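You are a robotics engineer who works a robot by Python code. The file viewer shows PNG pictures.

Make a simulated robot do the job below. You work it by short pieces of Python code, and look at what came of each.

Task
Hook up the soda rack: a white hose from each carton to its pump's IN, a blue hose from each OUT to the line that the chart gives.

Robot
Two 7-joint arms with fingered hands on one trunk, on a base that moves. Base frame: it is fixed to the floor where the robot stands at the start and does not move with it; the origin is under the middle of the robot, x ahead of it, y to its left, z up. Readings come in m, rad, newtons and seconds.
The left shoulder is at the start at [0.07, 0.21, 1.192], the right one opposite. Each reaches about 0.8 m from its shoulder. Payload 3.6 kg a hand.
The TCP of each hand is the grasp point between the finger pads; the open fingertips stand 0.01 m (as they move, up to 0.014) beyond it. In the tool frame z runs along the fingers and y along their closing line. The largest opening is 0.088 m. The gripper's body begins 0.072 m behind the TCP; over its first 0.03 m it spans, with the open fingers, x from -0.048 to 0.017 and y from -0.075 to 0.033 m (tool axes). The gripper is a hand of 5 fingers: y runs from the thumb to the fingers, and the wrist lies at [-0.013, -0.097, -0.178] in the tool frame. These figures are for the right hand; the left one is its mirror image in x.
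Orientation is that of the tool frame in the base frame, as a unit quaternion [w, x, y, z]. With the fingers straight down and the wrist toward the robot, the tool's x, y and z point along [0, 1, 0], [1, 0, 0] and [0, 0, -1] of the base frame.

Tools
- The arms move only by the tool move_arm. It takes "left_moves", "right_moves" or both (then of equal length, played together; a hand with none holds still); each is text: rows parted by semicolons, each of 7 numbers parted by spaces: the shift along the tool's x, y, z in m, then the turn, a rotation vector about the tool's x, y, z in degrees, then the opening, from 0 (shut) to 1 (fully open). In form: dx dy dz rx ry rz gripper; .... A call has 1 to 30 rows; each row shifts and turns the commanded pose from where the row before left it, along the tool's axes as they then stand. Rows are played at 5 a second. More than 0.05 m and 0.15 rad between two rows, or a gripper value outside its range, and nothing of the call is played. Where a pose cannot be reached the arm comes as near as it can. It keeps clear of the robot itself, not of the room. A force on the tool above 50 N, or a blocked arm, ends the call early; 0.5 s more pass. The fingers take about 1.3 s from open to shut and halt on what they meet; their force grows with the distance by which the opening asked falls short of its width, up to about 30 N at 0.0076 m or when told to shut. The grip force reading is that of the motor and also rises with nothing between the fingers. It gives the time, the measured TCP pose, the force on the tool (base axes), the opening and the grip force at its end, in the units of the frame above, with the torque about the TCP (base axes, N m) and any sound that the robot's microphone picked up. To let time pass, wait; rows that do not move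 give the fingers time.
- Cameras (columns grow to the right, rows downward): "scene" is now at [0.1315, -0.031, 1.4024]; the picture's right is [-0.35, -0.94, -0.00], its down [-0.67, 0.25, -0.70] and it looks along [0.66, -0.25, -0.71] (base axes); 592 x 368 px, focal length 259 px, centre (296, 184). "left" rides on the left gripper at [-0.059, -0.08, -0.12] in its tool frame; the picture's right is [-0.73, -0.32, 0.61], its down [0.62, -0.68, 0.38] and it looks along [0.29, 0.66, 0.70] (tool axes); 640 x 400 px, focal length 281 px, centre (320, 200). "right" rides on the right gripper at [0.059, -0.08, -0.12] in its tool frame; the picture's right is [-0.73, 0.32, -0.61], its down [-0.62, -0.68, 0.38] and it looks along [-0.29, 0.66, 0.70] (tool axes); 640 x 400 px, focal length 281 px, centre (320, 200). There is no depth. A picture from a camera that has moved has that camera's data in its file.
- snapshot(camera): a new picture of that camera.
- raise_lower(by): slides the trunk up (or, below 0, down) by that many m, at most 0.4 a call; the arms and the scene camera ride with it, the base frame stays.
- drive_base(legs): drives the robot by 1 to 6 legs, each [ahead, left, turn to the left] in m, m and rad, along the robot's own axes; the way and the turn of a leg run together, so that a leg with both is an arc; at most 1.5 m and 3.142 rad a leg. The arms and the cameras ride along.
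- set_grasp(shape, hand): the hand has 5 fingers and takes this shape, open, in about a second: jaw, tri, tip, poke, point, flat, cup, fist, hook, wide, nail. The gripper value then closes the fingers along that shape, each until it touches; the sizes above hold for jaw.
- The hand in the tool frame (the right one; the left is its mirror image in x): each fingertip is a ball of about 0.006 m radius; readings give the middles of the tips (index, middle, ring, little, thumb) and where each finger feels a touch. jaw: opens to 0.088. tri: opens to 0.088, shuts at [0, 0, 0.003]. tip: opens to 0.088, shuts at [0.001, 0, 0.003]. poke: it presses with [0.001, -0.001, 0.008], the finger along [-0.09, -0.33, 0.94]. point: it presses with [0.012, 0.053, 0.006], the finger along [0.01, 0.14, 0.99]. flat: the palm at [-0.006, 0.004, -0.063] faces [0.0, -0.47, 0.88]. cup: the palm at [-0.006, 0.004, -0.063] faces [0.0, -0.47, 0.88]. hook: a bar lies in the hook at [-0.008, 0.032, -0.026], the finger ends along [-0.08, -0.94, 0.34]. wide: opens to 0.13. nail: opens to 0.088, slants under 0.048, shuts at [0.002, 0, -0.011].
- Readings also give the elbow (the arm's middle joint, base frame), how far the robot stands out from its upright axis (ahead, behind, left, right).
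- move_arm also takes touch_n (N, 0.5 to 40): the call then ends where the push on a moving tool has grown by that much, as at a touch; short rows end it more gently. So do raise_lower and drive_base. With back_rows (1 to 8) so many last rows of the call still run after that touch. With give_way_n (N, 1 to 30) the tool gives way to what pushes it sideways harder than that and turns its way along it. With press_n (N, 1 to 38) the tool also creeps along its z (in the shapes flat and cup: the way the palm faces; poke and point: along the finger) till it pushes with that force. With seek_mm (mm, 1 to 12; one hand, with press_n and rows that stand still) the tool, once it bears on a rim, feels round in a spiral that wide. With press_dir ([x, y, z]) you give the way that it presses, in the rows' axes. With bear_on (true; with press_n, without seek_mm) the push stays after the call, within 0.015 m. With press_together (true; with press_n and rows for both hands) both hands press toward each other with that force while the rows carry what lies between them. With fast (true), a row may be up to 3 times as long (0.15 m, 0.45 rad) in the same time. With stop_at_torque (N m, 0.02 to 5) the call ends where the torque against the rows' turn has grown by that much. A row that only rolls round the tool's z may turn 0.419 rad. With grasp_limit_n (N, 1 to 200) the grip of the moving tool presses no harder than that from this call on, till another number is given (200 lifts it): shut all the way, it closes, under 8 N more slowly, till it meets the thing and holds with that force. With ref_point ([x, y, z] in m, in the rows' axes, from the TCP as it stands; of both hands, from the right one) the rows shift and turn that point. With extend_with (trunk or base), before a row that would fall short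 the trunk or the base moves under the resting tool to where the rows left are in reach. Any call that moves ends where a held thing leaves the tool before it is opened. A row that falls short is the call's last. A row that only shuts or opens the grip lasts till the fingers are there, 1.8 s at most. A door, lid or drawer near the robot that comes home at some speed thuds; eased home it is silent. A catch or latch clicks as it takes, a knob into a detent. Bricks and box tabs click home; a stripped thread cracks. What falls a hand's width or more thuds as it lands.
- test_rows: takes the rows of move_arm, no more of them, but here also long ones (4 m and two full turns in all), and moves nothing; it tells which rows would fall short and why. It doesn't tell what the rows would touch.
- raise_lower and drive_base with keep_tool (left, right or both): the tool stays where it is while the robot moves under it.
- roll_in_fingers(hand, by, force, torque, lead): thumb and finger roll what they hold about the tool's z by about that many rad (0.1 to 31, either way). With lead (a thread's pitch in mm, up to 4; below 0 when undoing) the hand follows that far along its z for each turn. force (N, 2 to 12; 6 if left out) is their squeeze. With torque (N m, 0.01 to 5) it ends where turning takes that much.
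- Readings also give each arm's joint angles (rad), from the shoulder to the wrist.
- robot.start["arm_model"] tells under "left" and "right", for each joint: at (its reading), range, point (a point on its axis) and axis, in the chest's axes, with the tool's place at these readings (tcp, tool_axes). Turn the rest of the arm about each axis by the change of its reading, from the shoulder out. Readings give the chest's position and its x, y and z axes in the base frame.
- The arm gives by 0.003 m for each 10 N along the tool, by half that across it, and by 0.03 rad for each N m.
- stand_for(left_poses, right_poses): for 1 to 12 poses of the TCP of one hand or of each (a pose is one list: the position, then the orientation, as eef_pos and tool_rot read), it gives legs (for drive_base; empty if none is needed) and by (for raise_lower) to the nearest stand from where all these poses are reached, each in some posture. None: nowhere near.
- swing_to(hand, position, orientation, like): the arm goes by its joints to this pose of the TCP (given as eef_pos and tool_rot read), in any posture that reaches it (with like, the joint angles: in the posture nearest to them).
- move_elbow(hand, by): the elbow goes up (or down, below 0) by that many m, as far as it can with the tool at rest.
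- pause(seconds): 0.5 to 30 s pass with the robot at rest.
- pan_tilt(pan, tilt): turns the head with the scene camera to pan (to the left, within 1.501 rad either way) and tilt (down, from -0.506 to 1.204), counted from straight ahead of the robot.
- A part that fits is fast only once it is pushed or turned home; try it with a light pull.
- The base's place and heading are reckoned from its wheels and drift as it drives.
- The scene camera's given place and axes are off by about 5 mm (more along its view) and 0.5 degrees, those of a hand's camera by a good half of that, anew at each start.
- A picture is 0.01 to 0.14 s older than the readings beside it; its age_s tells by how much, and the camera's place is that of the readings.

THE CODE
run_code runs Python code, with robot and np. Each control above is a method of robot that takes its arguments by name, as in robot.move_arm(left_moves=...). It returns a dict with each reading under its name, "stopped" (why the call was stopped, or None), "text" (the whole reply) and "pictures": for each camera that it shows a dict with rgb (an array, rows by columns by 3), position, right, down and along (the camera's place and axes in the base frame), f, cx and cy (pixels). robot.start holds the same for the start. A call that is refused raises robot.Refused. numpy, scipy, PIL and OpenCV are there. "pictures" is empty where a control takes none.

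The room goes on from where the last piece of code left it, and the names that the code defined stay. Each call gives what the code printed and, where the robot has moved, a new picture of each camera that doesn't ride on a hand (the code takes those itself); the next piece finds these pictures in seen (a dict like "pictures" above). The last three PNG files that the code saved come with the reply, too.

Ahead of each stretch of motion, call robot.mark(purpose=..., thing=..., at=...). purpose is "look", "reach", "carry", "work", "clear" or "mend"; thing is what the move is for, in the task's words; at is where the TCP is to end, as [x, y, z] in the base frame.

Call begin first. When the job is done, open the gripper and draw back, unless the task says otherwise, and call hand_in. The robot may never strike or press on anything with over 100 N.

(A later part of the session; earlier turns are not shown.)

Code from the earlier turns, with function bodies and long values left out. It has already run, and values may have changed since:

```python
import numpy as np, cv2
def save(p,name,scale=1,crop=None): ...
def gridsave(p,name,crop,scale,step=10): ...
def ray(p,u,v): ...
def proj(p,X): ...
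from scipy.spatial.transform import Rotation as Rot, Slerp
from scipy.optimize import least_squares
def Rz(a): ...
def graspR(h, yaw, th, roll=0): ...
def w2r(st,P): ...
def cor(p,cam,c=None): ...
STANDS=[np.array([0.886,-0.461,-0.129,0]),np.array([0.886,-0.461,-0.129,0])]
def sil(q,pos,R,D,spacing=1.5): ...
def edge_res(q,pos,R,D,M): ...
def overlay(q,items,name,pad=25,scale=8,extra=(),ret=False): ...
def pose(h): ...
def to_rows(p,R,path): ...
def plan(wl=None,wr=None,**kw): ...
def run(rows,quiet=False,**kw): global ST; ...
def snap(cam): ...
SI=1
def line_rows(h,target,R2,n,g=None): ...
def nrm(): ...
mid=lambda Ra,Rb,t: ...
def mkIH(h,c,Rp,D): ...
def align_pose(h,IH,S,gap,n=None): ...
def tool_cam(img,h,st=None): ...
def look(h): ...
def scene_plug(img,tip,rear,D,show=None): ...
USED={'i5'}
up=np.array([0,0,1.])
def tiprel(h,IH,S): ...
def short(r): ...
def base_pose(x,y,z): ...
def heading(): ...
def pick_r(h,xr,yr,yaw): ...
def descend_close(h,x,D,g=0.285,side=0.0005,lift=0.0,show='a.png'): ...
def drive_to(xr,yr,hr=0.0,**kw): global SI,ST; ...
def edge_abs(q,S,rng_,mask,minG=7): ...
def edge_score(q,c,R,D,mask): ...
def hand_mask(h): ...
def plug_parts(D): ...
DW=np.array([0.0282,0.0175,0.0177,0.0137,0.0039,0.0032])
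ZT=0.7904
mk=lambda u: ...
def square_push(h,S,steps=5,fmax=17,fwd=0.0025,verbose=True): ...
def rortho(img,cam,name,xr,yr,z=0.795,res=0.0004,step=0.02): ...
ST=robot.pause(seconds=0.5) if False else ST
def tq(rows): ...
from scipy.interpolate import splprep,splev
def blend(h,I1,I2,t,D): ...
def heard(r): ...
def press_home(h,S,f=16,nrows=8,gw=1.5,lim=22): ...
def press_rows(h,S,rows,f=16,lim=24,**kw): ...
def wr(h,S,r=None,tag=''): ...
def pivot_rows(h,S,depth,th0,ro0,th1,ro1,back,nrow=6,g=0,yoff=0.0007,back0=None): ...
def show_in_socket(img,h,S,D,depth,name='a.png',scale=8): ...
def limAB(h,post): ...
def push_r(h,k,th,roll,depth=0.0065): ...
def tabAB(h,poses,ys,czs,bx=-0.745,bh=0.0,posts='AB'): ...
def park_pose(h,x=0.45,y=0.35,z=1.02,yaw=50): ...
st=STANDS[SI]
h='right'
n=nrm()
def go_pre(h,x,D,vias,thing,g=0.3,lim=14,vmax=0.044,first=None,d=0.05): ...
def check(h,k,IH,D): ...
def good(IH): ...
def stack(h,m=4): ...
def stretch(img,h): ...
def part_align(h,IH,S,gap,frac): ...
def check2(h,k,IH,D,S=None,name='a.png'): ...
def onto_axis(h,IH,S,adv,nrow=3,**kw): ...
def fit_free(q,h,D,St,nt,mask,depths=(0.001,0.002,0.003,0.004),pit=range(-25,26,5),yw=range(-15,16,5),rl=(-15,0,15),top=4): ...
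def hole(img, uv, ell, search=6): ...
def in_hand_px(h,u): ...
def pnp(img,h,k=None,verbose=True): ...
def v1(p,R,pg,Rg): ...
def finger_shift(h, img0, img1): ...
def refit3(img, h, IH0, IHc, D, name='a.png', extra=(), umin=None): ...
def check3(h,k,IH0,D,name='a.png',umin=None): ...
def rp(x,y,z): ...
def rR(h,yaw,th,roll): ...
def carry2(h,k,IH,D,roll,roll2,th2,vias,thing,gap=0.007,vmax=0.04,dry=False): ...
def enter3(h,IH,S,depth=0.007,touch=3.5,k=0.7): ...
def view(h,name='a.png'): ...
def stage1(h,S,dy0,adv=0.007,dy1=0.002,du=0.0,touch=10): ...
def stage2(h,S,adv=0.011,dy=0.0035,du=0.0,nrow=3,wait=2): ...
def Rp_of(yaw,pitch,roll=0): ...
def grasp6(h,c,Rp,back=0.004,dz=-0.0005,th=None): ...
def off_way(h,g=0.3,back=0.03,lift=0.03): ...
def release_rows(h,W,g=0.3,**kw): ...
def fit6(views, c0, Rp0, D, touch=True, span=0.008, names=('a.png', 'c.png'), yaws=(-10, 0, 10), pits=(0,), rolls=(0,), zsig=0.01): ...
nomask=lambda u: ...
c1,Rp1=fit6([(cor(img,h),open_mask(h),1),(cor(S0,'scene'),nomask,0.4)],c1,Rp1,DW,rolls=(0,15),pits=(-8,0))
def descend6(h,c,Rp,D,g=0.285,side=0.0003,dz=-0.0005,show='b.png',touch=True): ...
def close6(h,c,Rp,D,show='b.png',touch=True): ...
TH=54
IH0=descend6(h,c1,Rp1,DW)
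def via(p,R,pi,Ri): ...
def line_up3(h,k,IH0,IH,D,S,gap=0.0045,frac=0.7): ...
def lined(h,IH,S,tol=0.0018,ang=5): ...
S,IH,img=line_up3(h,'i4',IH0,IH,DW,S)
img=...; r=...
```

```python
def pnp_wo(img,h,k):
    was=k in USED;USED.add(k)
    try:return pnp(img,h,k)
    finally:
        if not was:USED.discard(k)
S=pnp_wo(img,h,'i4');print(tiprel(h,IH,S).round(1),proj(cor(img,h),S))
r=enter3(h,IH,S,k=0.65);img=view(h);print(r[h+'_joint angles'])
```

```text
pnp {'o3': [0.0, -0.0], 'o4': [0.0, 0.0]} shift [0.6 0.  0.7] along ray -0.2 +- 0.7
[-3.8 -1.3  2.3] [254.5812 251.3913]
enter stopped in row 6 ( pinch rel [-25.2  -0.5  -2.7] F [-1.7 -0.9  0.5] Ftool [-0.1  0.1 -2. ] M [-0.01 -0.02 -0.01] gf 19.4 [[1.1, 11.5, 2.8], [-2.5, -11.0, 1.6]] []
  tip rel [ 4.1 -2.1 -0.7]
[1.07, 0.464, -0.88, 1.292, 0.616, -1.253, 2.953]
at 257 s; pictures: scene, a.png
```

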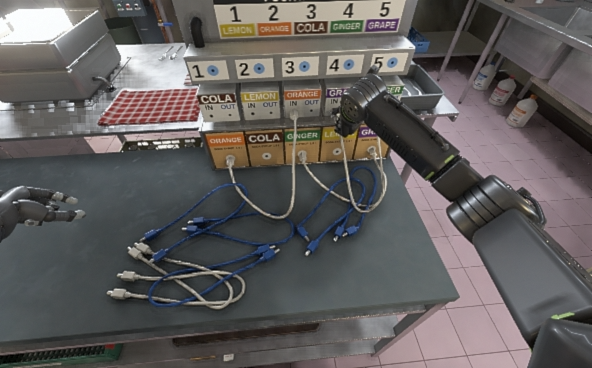

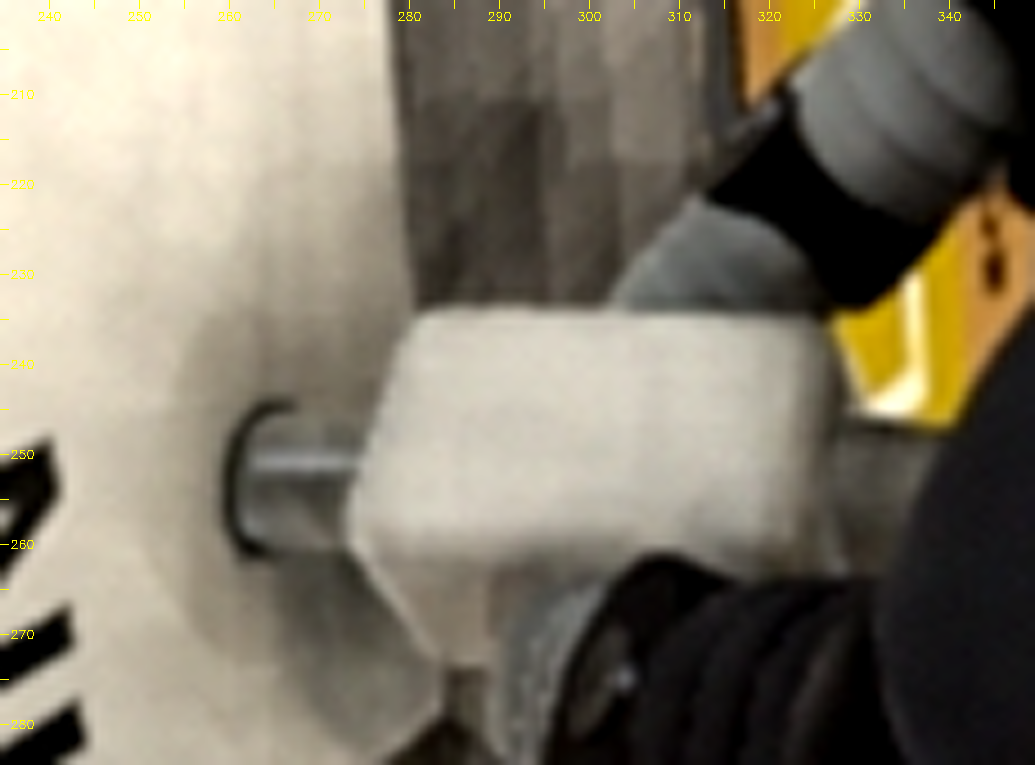

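```python
r=stage1(h,S,0.002,adv=0.008);img=view(h);print(r[h+'_joint angles'])
```

```text
stage1 ran through pinch rel [-20.7  -0.4   0.3] F [-7.9 -2.6 -3.4] Ftool [-4.2  4.6 -6.5] M [-0.05  0.01  0.04] gf 19.0 [[1.5, 13.1, 2.4], [-1.4, -9.9, 2.0]] []
[1.087, 0.443, -0.878, 1.251, 0.62, -1.255, 2.936]
at 258 s; pictures: scene, a.png
```

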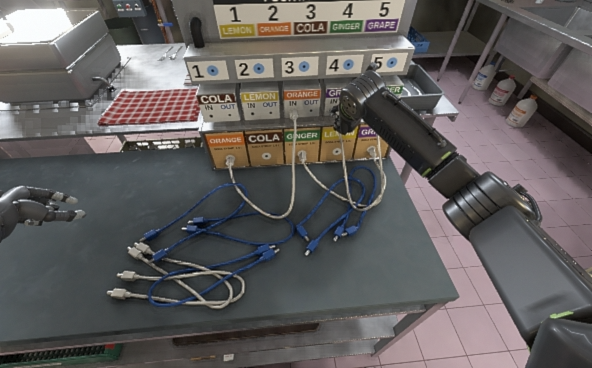

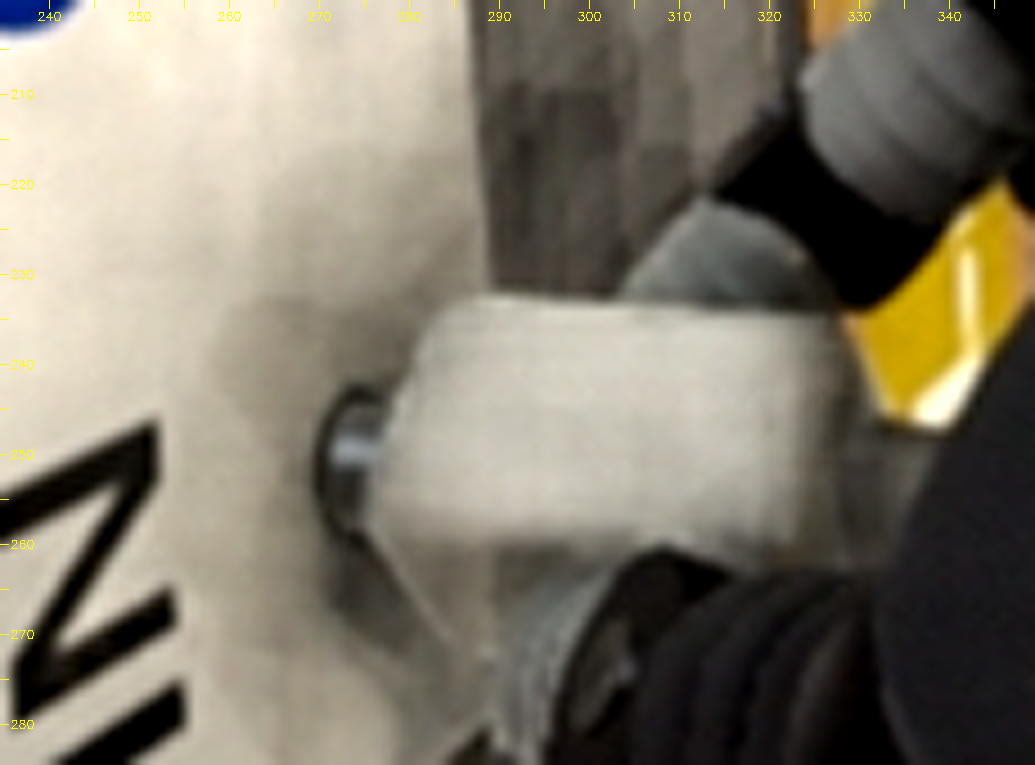

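```python
r=stage2(h,S,adv=0.015,dy=0.004,nrow=3,wait=1);img=view(h)
```

```text
stage2 None pinch rel [-11.7   1.6   4.8] F [-22.8  -2.8   1.7] Ftool [-10.    1.4 -20.7] M [ 0.04  0.19 -0.05] gf 29.6 [[-0.7, 18.9, 4.3], [-7.1, -2.8, -0.8]] []
at 260 s; pictures: scene, a.png
```

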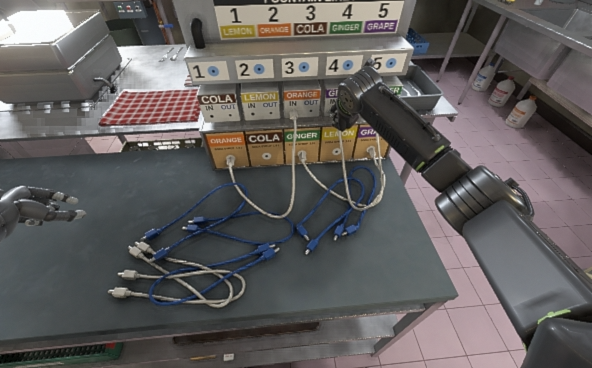

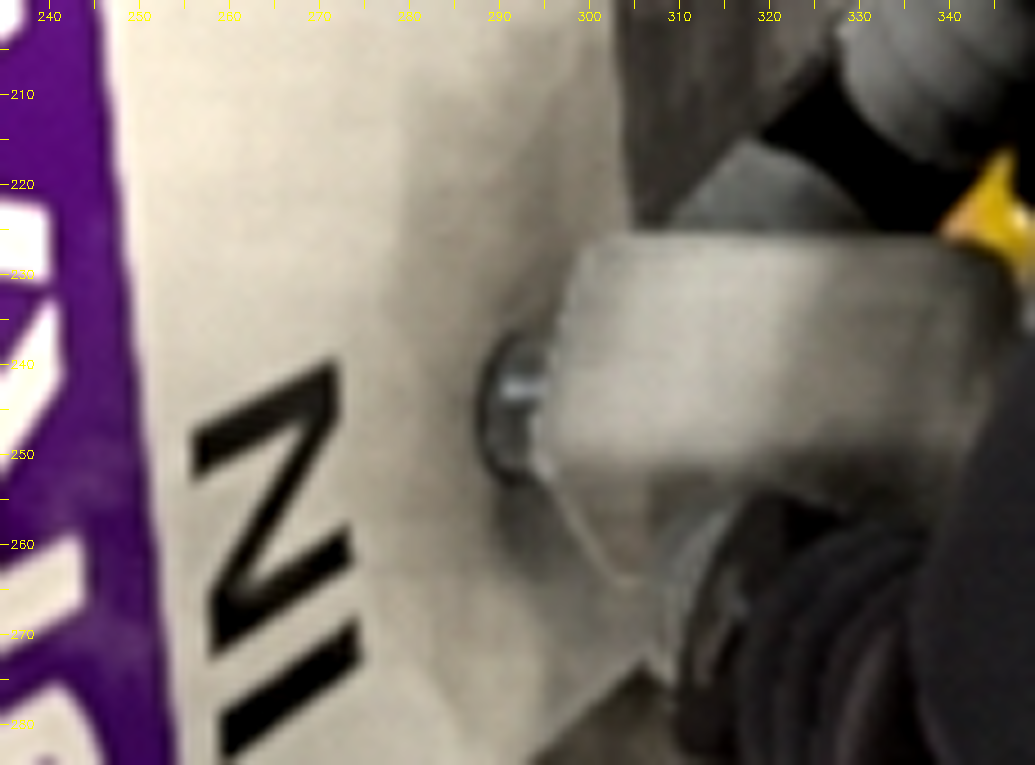

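```python
ok=square_push(h,S,steps=1,fmax=22,fwd=0.002);wr(h,S);img=view(h)
```

```text
step [0.  0.6 4.5] F [-20.2  -2.2  -2.7] M [ 0.02  0.12 -0.09] moved [2.4 0.5 2.7] [[-0.0, 22.0, 4.0], [-8.0, 0.0, -3.0]] []
 None pinch rel [-9.7  3.5  8. ] F [-21.1  -0.9  -3.1] Ftool [-12.6   4.3 -16.7] M [ 0.    0.1  -0.11] gf 30.0 [[-0.5, 22.1, 3.6], [-8.2, 0.0, -3.3]] []
at 260 s; pictures: scene, a.png
```

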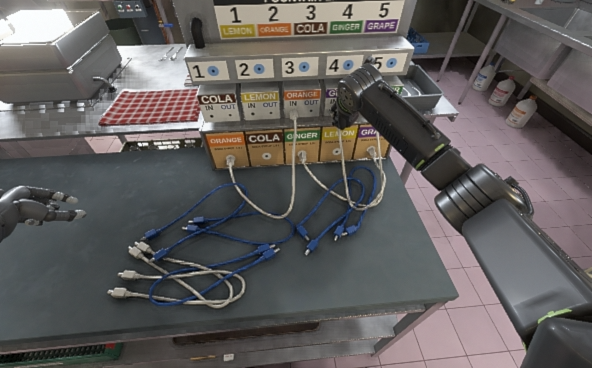

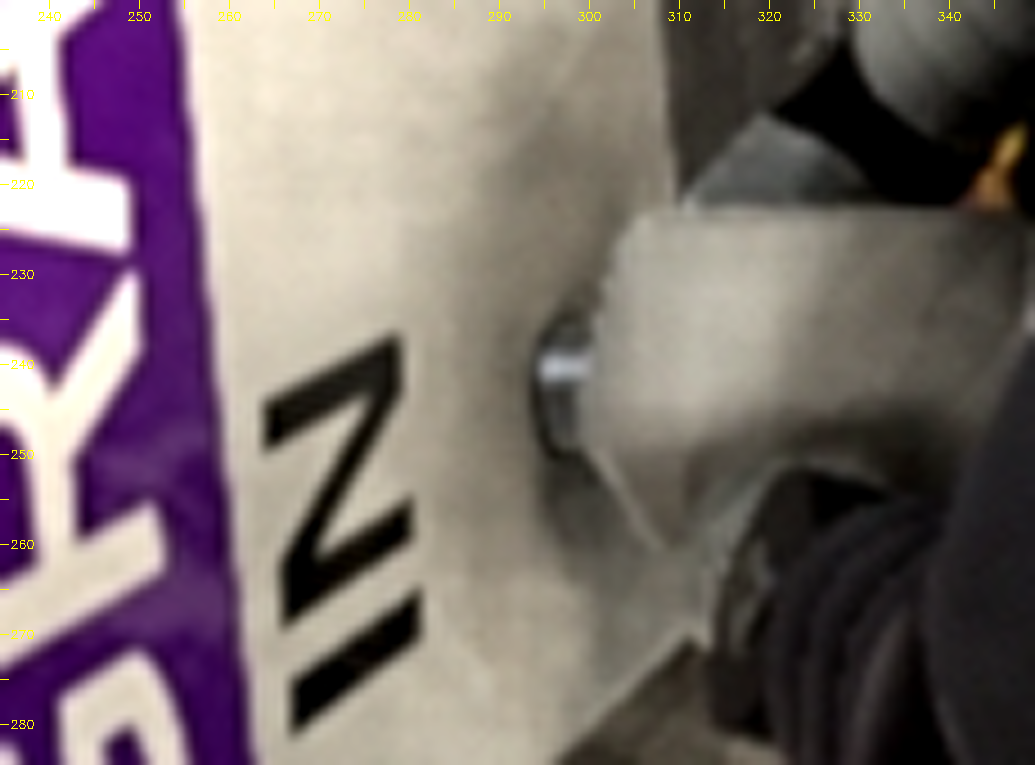

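```python
def rear_pose(h,S,th,roll,depth=0.007,gap=0.0065,sag=0.001):
    n=nrm();R=graspR(h,np.degrees(np.arctan2(n[1],n[0])),th,roll)
    return S+n*(depth-DW[3]-DW[0]-gap)-up*sag-R@[0,0,0.003],R
p,R=pose(h);ft=np.array(ST[h+'_fingertips']);dy=(ft[0,1]+ft[4,1])/2
pr_,Rr_=rear_pose(h,S,58,58)
p1=p-n*0.009+R[:,1]*dy*0.6;p2=p-n*0.012+R[:,1]*dy*0.9
path=[(p1,R,0.0),(p2,R,0.28),(p2,R,0.28),((p2+pr_)/2,mid(R,Rr_,0.5),0.28),(pr_,Rr_,0.24)]
rows={h:to_rows(p,R,path)};print(tq({h:to_rows(p,R,path+[(pr_+n*0.025,Rr_,0)])}))
r=run(rows,quiet=True,grasp_limit_n=10);wr(h,S)
img=look(h);S=pnp_wo(img,h,'i4');wr(h,S);show_in_socket(stretch(img,h),h,S,DW,0.007)
```

```text
every row is in reach
 None pinch rel [-34.6   0.8  -0.9] F [ 0.2 -0.5  0.2] Ftool [ 0.5  0.1 -0.1] M [ 0.04 -0.03  0.02] gf 0.2 [[-0.3, 17.1, 3.2], [-0.5, -16.8, 2.8]] []
pnp {'o3': [-0.0, 0.0], 'o4': [0.0, 0.0]} shift [ 0.9 -0.2  0.8] along ray -0.0 +- 0.7
 None pinch rel [-33.8   2.3  -0.4] F [ 0.2 -0.5  0.2] Ftool [ 0.5  0.1 -0.1] M [ 0.04 -0.03  0.02] gf 0.2 [[-0.3, 17.1, 3.2], [-0.5, -16.8, 2.8]] []
at 262 s; pictures: scene, a.png
```

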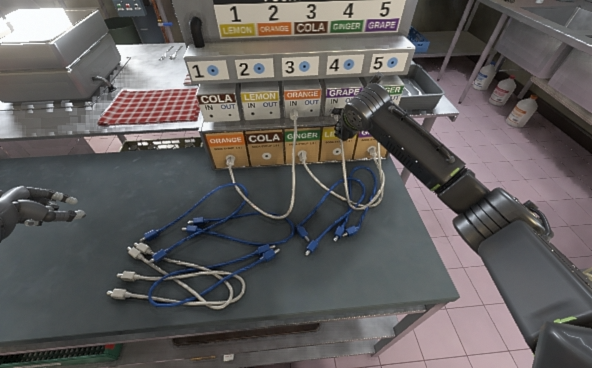

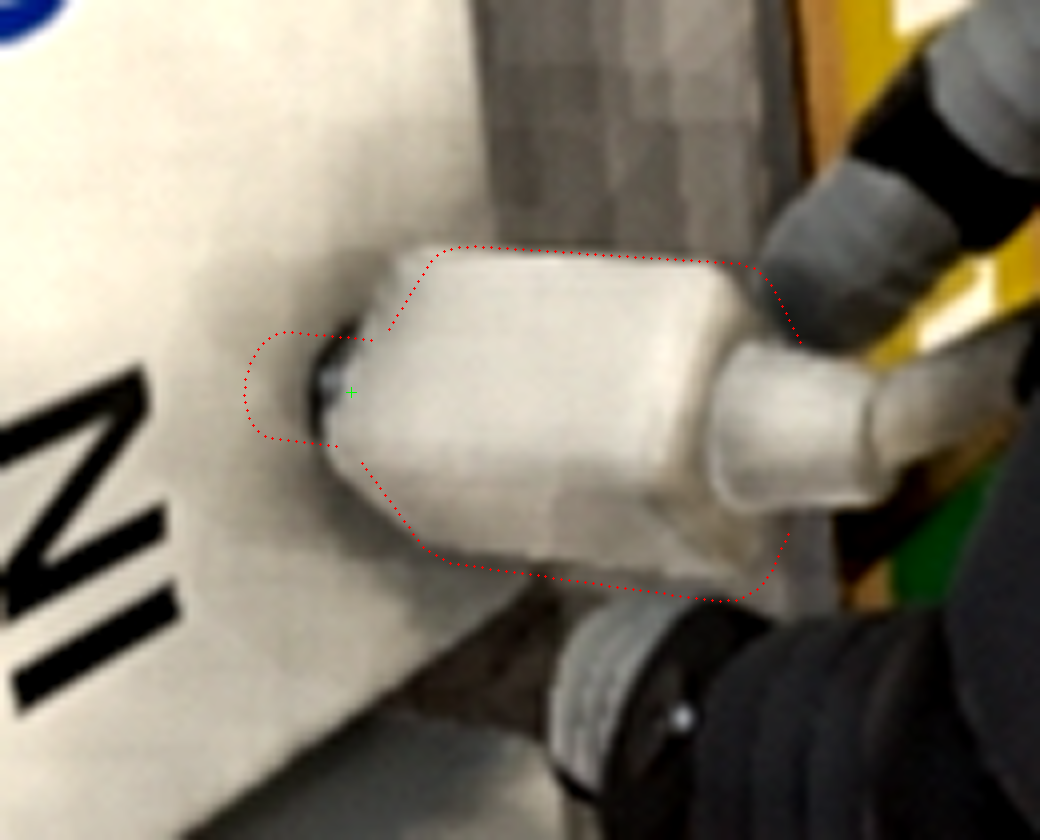

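```python
p,R=pose(h);pr_,Rr_=rear_pose(h,S,58,58,depth=0.009,gap=0.0065,sag=0.001)
r=run({h:to_rows(p,R,[((p+pr_)/2,R,0.22),(pr_,R,0.2),(pr_,R,0.0)])},quiet=True,grasp_limit_n=10);wr(h,S);print(r[h+'_gripper_width'],r.get(h+'_touch'))
img=view(h)
```

```text
None pinch rel [-40.1  -3.3  -0.8] F [-1.3 -0.8  0.8] Ftool [ 0.3 -0.3 -1.7] M [ 0.    0.05 -0.01] gf 4.3 [[1.0, 7.1, 5.0], [-0.2, -11.5, 3.7]] []
0.0029 [[0.0014, 0.0027, 0.0052], None, None, None, [0.0005, -0.0061, 0.0034]]
at 264 s; pictures: scene, a.png
```

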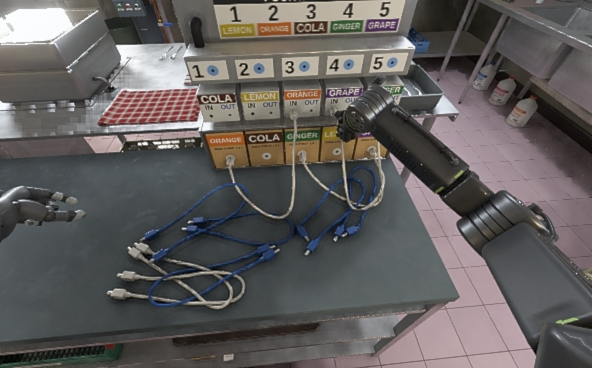

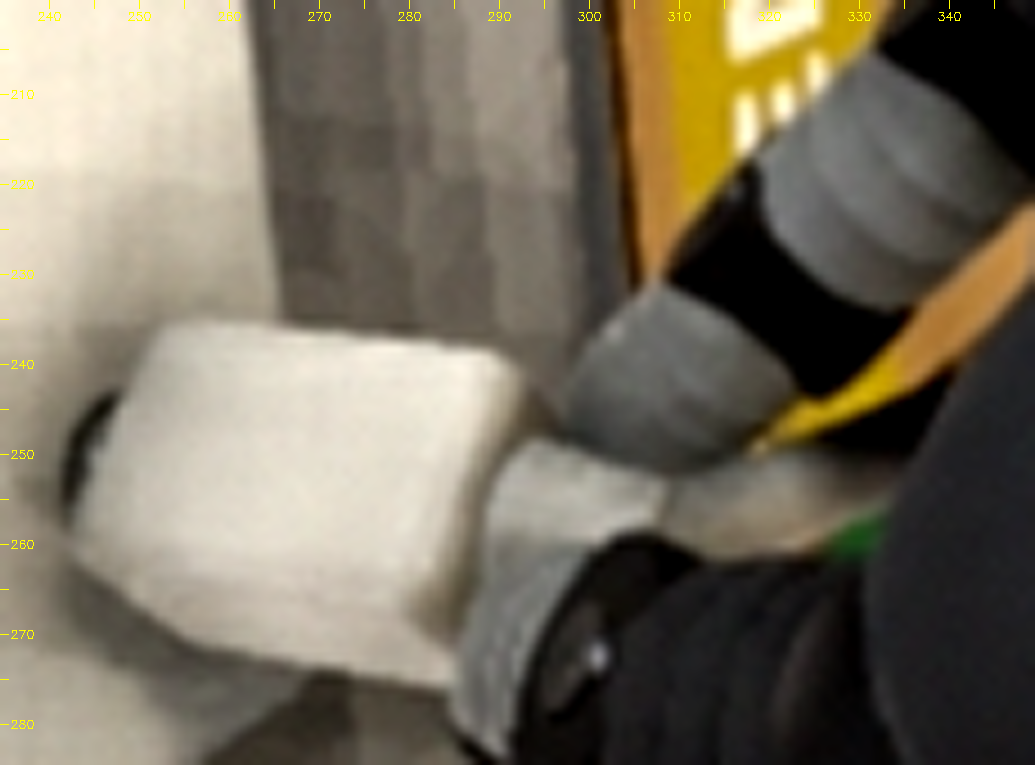

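```python
p,R=pose(h)
r=run({h:to_rows(p,R,[(p+n*0.003-R[:,1]*0.002,R,0),(p+n*0.007-R[:,1]*0.003,R,0)])},quiet=True,grasp_limit_n=12);wr(h,S);print(r.get(h+'_touch'))
if not heard(r):ok=square_push(h,S,steps=3,fmax=27,fwd=0.004);wr(h,S);print(ST.get(h+'_touch'))
img=view(h)
```

```text
None pinch rel [-35.8  -2.7  -0.5] F [-9.4 -3.1 -1.3] Ftool [-3.3  2.6 -9. ] M [-0.02 -0.02  0.04] gf 5.0 [[1.1, 5.5, 4.3], [-1.6, -8.2, 1.3]] ['heard: snap']
[[0.0002, 0.0056, 0.007], None, None, None, [-0.0027, -0.0053, 0.004]]
at 266 s; pictures: scene, a.png
```

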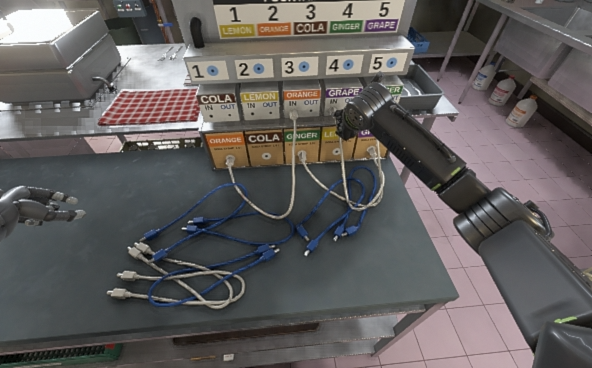

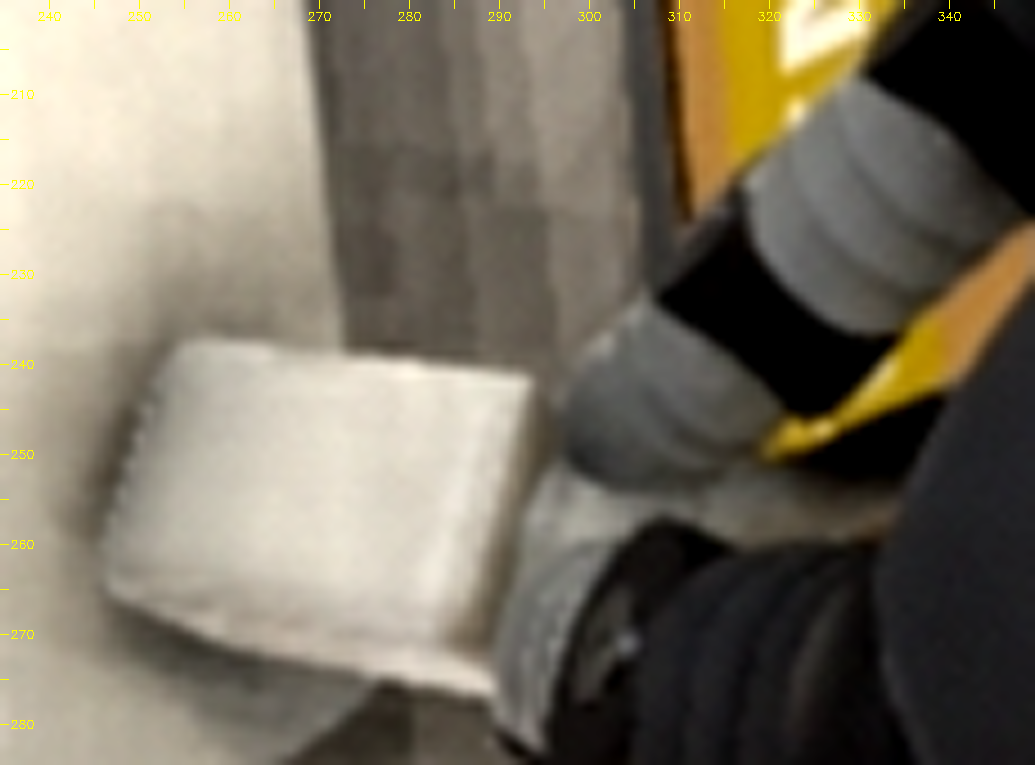

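```python
USED.add('i4');TH=48;H='right'
poses=[pick_r(H,-0.335,0.44,82),push_r(H,'c4',50,0),push_r(H,'c4',50,15),push_r(H,'c4',50,55),push_r(H,'i2',50,55),pick_r(H,-0.36,0.28,125)]
tabAB(H,poses,[0.14,0.22,0.3,0.38],[1.1,1.18,1.25],posts='A')
print(ST['right_joint angles'])
```

```text
A cz 1.1  0.14:  20  24  19  34   2  69 |  0.22:  29  34  26  47   6  56 |  0.30:  30  44  40  69  11  52 |  0.38:  32  57  58  .   25  54
A cz 1.18  0.14:  18  35  36  49   8  78 |  0.22:  45  44  45  61   9  77 |  0.30:  56  56  57  47  19  72 |  0.38:  54  56  52  .   30  72
A cz 1.25  0.14:  11  35  47  66  24  70 |  0.22:  40  48  54  43  21  91 |  0.30:  65  19  39  .   28  82 |  0.38:  78  .   .   .   36  59
[0.997, 0.503, -0.833, 1.391, 0.576, -1.21, 2.993]
at 266 s; pictures: none, as the robot has not moved
```

```python
p,R=pose(h);pk,Rpk=base_pose(0.48,-0.24,0.99),graspR(h,heading()+50,TH)
W=off_way(h,g=0.22,back=0.035,lift=0.03);W+=[(W[-1][0]-n*0.07+up*0.01,mid(R,Rpk,0.3),0.3),(pk,Rpk,0.3)]
rows=release_rows(h,W,g=0.22,vmax=0.042);txt=tq(rows);print(len(rows[h]),txt,[w2r(st,w[0]).round(3) for w in W])
if 'every row' in txt:
    robot.mark(purpose='clear',thing='GRAPE white hose',at=pk.tolist())
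    r=run(rows,quiet=True);short(r);print(r['stopped'],heard(r),r['right_joint angles'])
    Sa=snap('scene')
    robot.mark(purpose='reach',thing='white hose for LEMON',at=rp(-0.335,0.44,0.8).tolist())
    Sa_q=cor(Sa,'scene');SIa=SI
    S0=drive_to(-0.749,0.285,0.0);st=STANDS[SI];n=nrm();Rk=Rz(st[2])
    save(Sa,'b.png',scale=2);save(S0,'a.png',scale=2);rortho(S0,'scene','c.png',(-0.48,0.02),(-0.3,0.55),z=0.80,res=0.0007,step=0.05)
```

```text
16 every row is in reach [array([-0.032, -0.1  ,  0.992]), array([-0.059, -0.115,  1.002]), array([-0.129, -0.115,  1.012]), array([-0.269, -0.158,  0.99 ])]
None [] [0.695, 1.415, -0.986, 2.416, 0.321, -0.956, 2.347]
drive [0.002 0.205] 0.0 None []
relocated by [-2.5 -4.5 -4.2  0. ] rms 0.05 14 base in rack frame [-0.75   0.283  0.005]
at 273 s; pictures: scene, b.png, a.png, c.png
```

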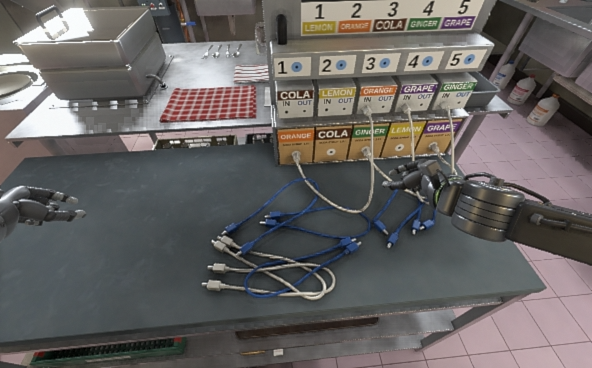

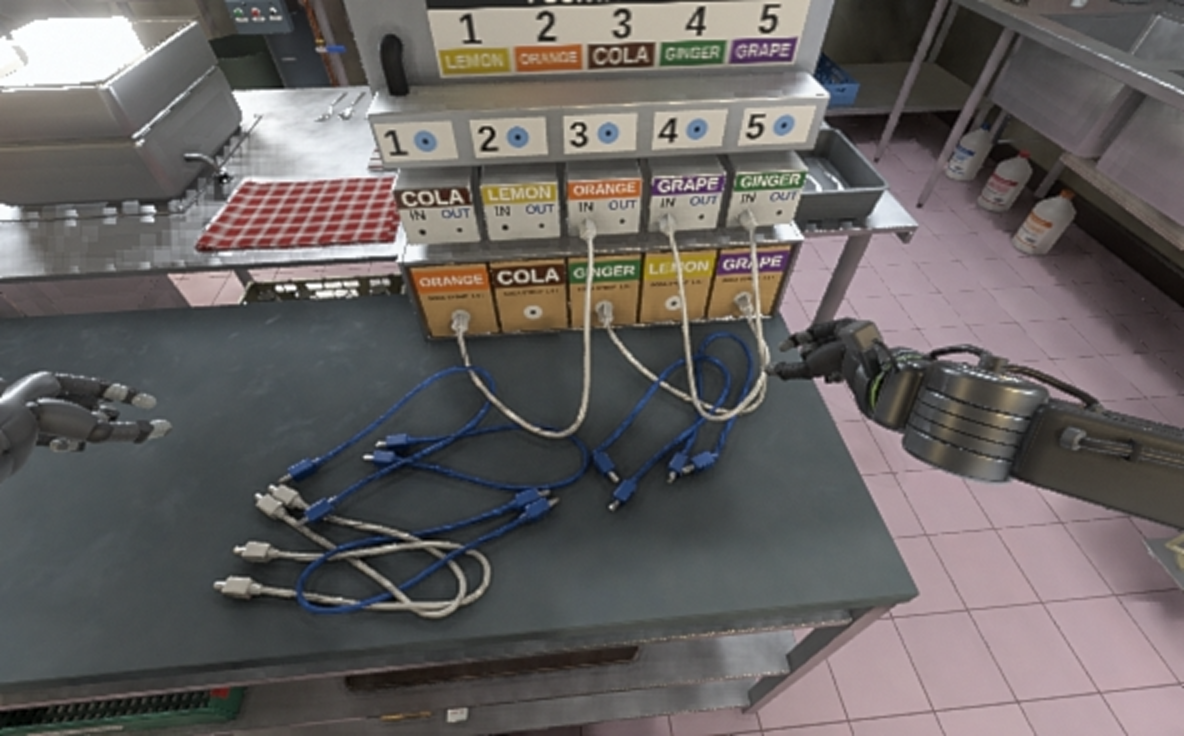

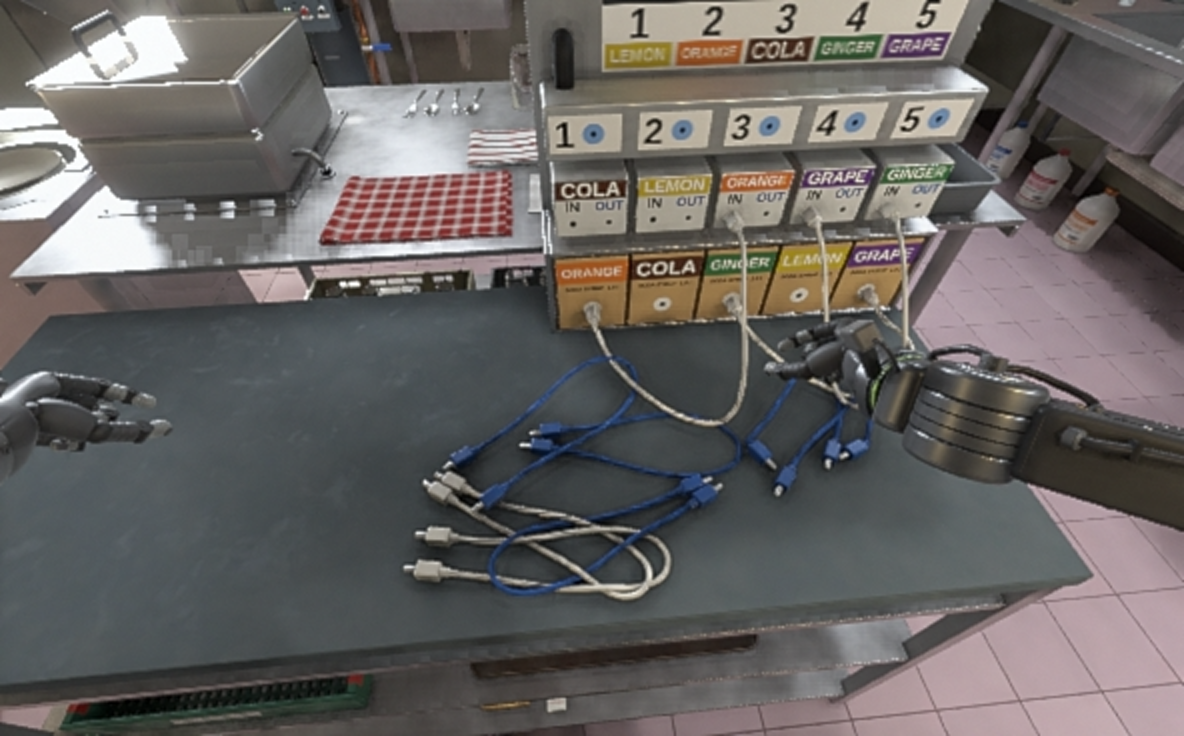

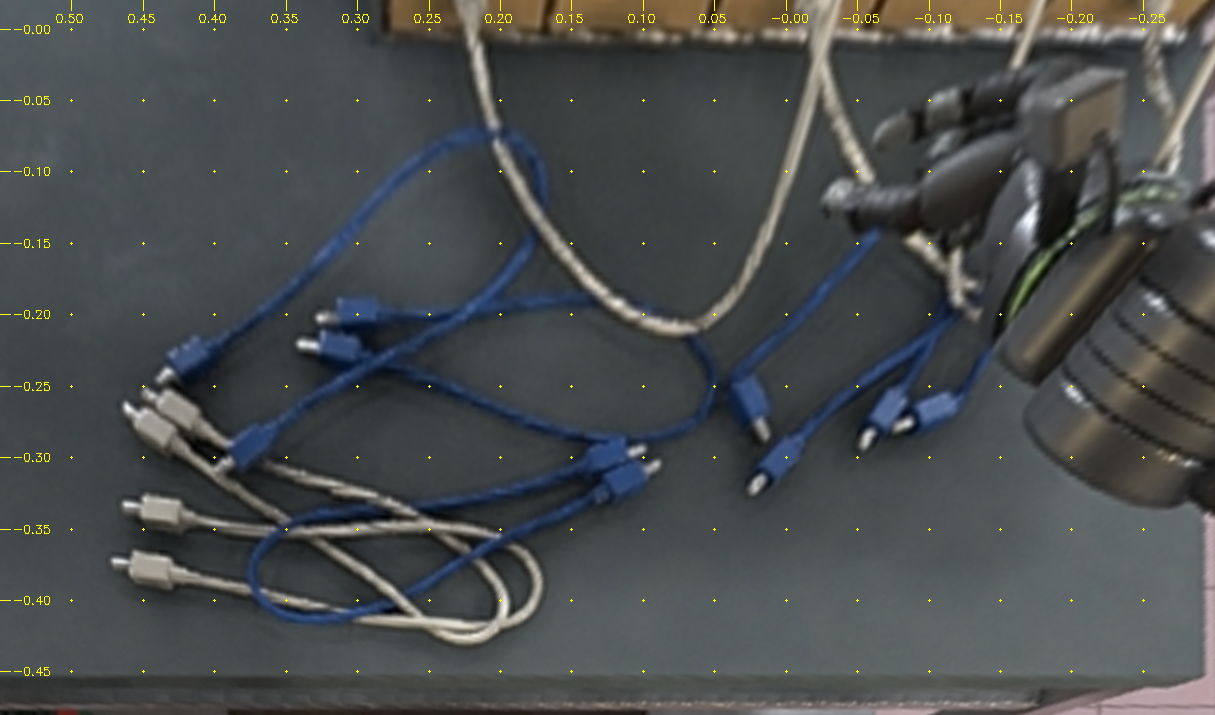

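```python
def rackcam(q,stn):
    q2=dict(q);q2['position']=w2r(stn,q['position'])
    for k in ('right','down','along'):q2[k]=Rz(stn[2]).T@q[k]
    return q2
qa=rackcam(Sa_q,STANDS[SIa]);qb=rackcam(cor(S0,'scene'),st)
def tri_curve(qa,pa,qb,pb):
    tck,_=splprep(np.array(pb,float).T,s=0.5,k=2);cur=np.array(splev(np.linspace(-0.1,1.6,500),tck)).T;out=[]
    for u in pa:
        o,d=ray(qa,*u);X=o+np.linspace(0.5,0.95,451)[:,None]*d;U=proj(qb,X)
        e=np.linalg.norm(cur[None]-U[:,None],axis=2).min(1);out.append(X[e.argmin()])
    return np.array(out)
print('grape',tri_curve(qa,[(335,117),(337,127),(340,145),(342.5,165),(344.5,185)],qb,[(408,112),(410.3,120),(412,135),(413,150),(413.3,160)]).round(3))
print('ginger',tri_curve(qa,[(377,116),(378,130),(379.5,150),(381,170)],qb,[(448,111),(451,125),(452.5,145),(453,170)]).round(3))
print('orange',tri_curve(qa,[(294.5,122),(294.5,145),(294,170),(293,195),(290,210)],qb,[(370,116),(372,130),(372.5,150),(372,175),(370,200),(364,210)]).round(3))
gridsave(S0,'a.png',(195,215,375,310),7,10)
```

```text
grape [[-0.022 -0.086  0.982]
 [-0.042 -0.089  0.964]
 [-0.073 -0.096  0.926]
 [-0.101 -0.104  0.876]
 [-0.119 -0.114  0.811]]
ginger [[-0.019 -0.205  0.976]
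 [-0.059 -0.199  0.959]
 [-0.103 -0.198  0.925]
 [-0.135 -0.202  0.881]]
orange [[-0.036  0.026  0.983]
 [-0.093  0.031  0.953]
 [-0.146  0.037  0.915]
 [-0.191  0.044  0.869]
 [-0.219  0.055  0.844]]
at 273 s; pictures: a.png
```

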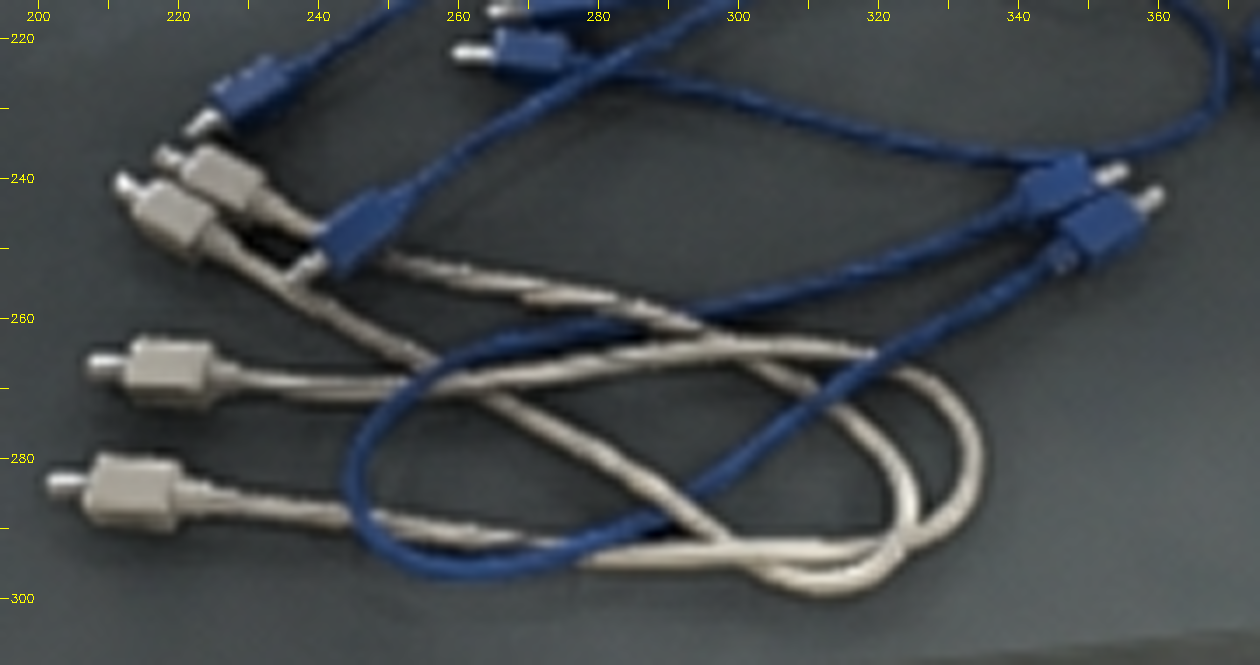

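```python
h='right';TH=48
x=scene_plug(S0,(207,266.5),(225,268),DW)
def v1(p,R,pg,Rg): return [(pg+up*0.05-Rg[:,2]*0.03,mid(R,Rg,0.85),0.3)]
def v2(p,R,pg,Rg): return [(base_pose(0.47,-0.05,0.92),mid(R,Rg,0.6),0.3)]
x2=go_pre(h,x,DW,[v1,v2],'white hose for LEMON, first plug',lim=19)
```

```text
scene plug [0.6276 0.0019 1.2451] -> [ 0.6245 -0.0015  1.207   0.7992] 69.2 0.41 27 rack frame [-0.339  0.435  0.799]
12 every row is in reach
None [0.581, 0.401, -1.443, 2.025, -0.241, -1.126, 2.19] []
hand plug [ 0.6236 -0.0021  1.2347  0.7992] yaw 70.7 shift mm [-0.8 -0.6] 0.16 93
at 276 s; pictures: scene, a.png, b.png
```

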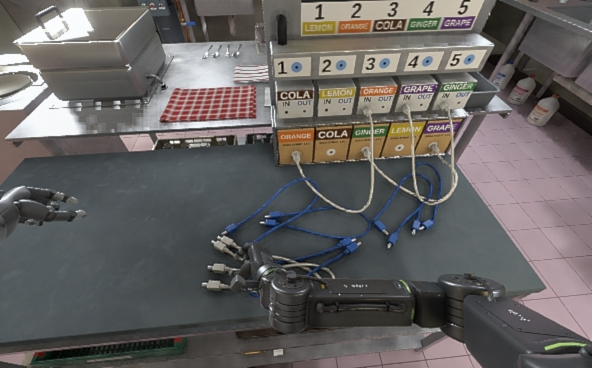

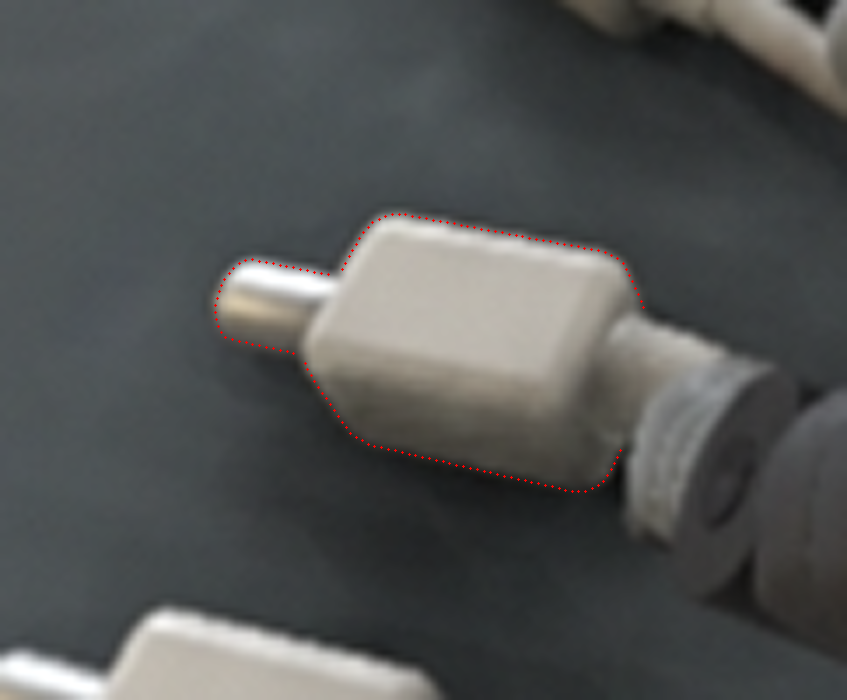

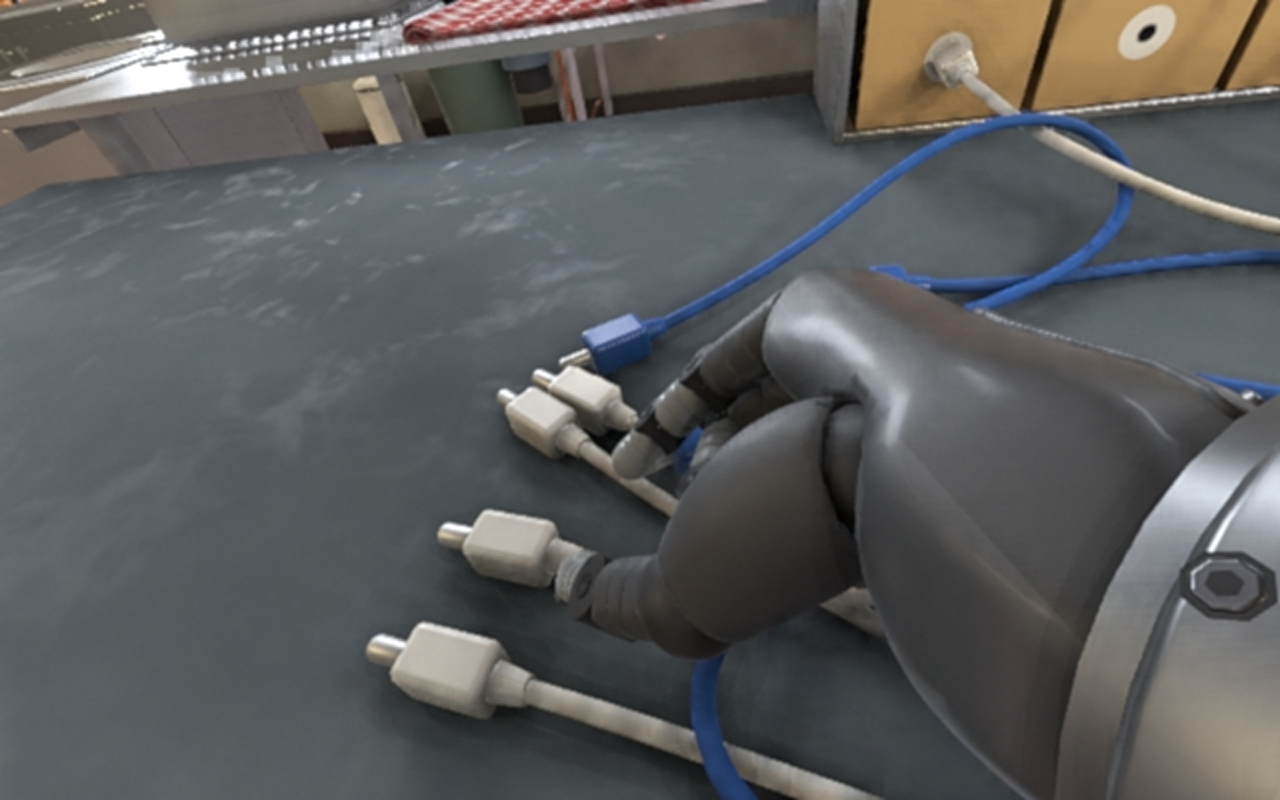

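```python
TH=45;x=x2;IH0=descend_close(h,x,DW,show='b.png')
if good(IH0):
    def via(p,R,pi,Ri): return [(p+up*0.06-Rz(x[2])@[0.01,0,0],R,0),(rp(-0.26,0.27,0.95),rR(h,35,TH,25),0),(pi-n*0.12+up*0.005,mid(rR(h,35,TH,25),Ri,0.8),0),(pi-n*0.03,Ri,0)]
    r=carry2(h,'i2',IH0,DW,58,58,TH+3,[via],'LEMON white hose to LEMON pump IN',vmax=0.04)
    if r:S,IH,img=check3(h,'i2',IH0,DW)
```

```text
down: err mm [ 1.2 -0.3 -0.7] F [0.2, -0.7, 2.9] [[-0.0043, 0.0193, 0.0105], None, None, None, [-0.0038, -0.0211, 0.0076]] None
closed: w 0.0092 gf 19.4 [[-0.0004, 0.0086, 0.0057], None, None, None, [-0.001, -0.0119, 0.0057]] [[0.0015, 0.0107, 0.0042], [0.0016, -0.0139, 0.0024]]
on table: offset mm [-0.3  1.6  0.7] rot [0.1 0.  0.3] 0.31 68
19 rows 19 +5: right hand would fall short: row 8 (row 8: joint 6, 7 at its end (1 is at the shoulder); short by 0.008 m and 0.035 rad; another posture of the arm re
at 279 s; pictures: scene, b.png
```

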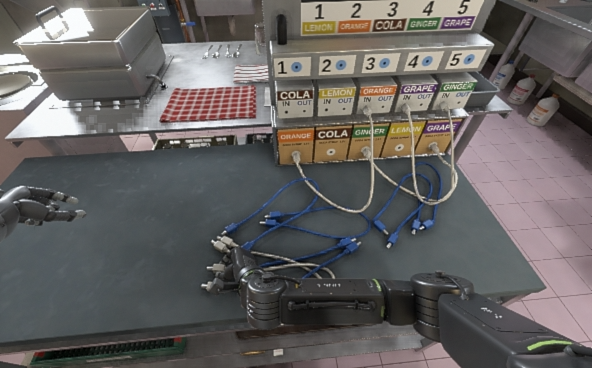

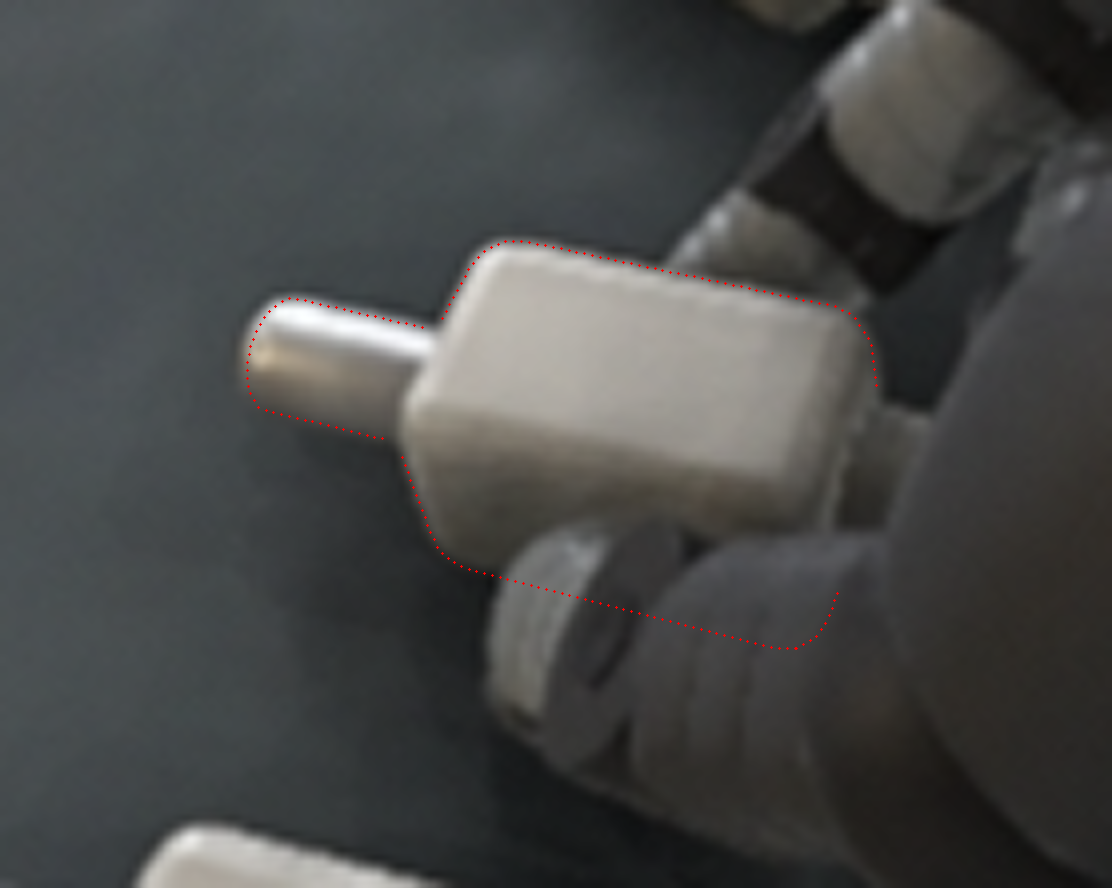

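```python
def mk(yaw,ro,th=TH,z=0.95):
    def via(p,R,pi,Ri): return [(p+up*0.06-Rz(x[2])@[0.01,0,0],R,0),(rp(-0.25,0.26,z),rR(h,yaw,th,ro),0),(pi-n*0.11+up*0.005,mid(rR(h,yaw,th,ro),Ri,0.7),0),(pi-n*0.03,Ri,0)]
    return via
r=carry2(h,'i2',IH0,DW,58,58,TH+3,[mk(50,40),mk(55,50,40),mk(60,50,35,0.92)],'LEMON white hose to LEMON pump IN',vmax=0.04)
if r:S,IH,img=check3(h,'i2',IH0,DW)
```

```text
19 rows 19 +5: every row is in reach
carried None F [-0.6, 0.0, 0.1] w 0.0071 gf 19.5 q [1.133, 0.51, -0.962, 1.272, 0.887, -1.208, 2.782] [[0.0003, 0.0098, 0.0036], [0.0001, -0.0131, 0.0022]] []
pnp {'o1': [0.0, 0.1], 'c2': [-0.0, 0.0], 'i2': [0.0, -0.1], 'o2': [-0.1, 0.2]} shift [-0.2 -0.3  0.8] along ray -0.8 +- 0.6
thumb [-0.6  1. ] 0.65 index [ 0.8 -1.2] 0.76 -> yaw 2.6 | fit slip [-0.4  0.1 -1. ] roll,pitch,yaw [ -0.6 -24.9   0.1] 134 0.28
tip rel [-10.5  -7.1   5. ] axis off [-20.3  12.7]
at 284 s; pictures: scene, a.png
```

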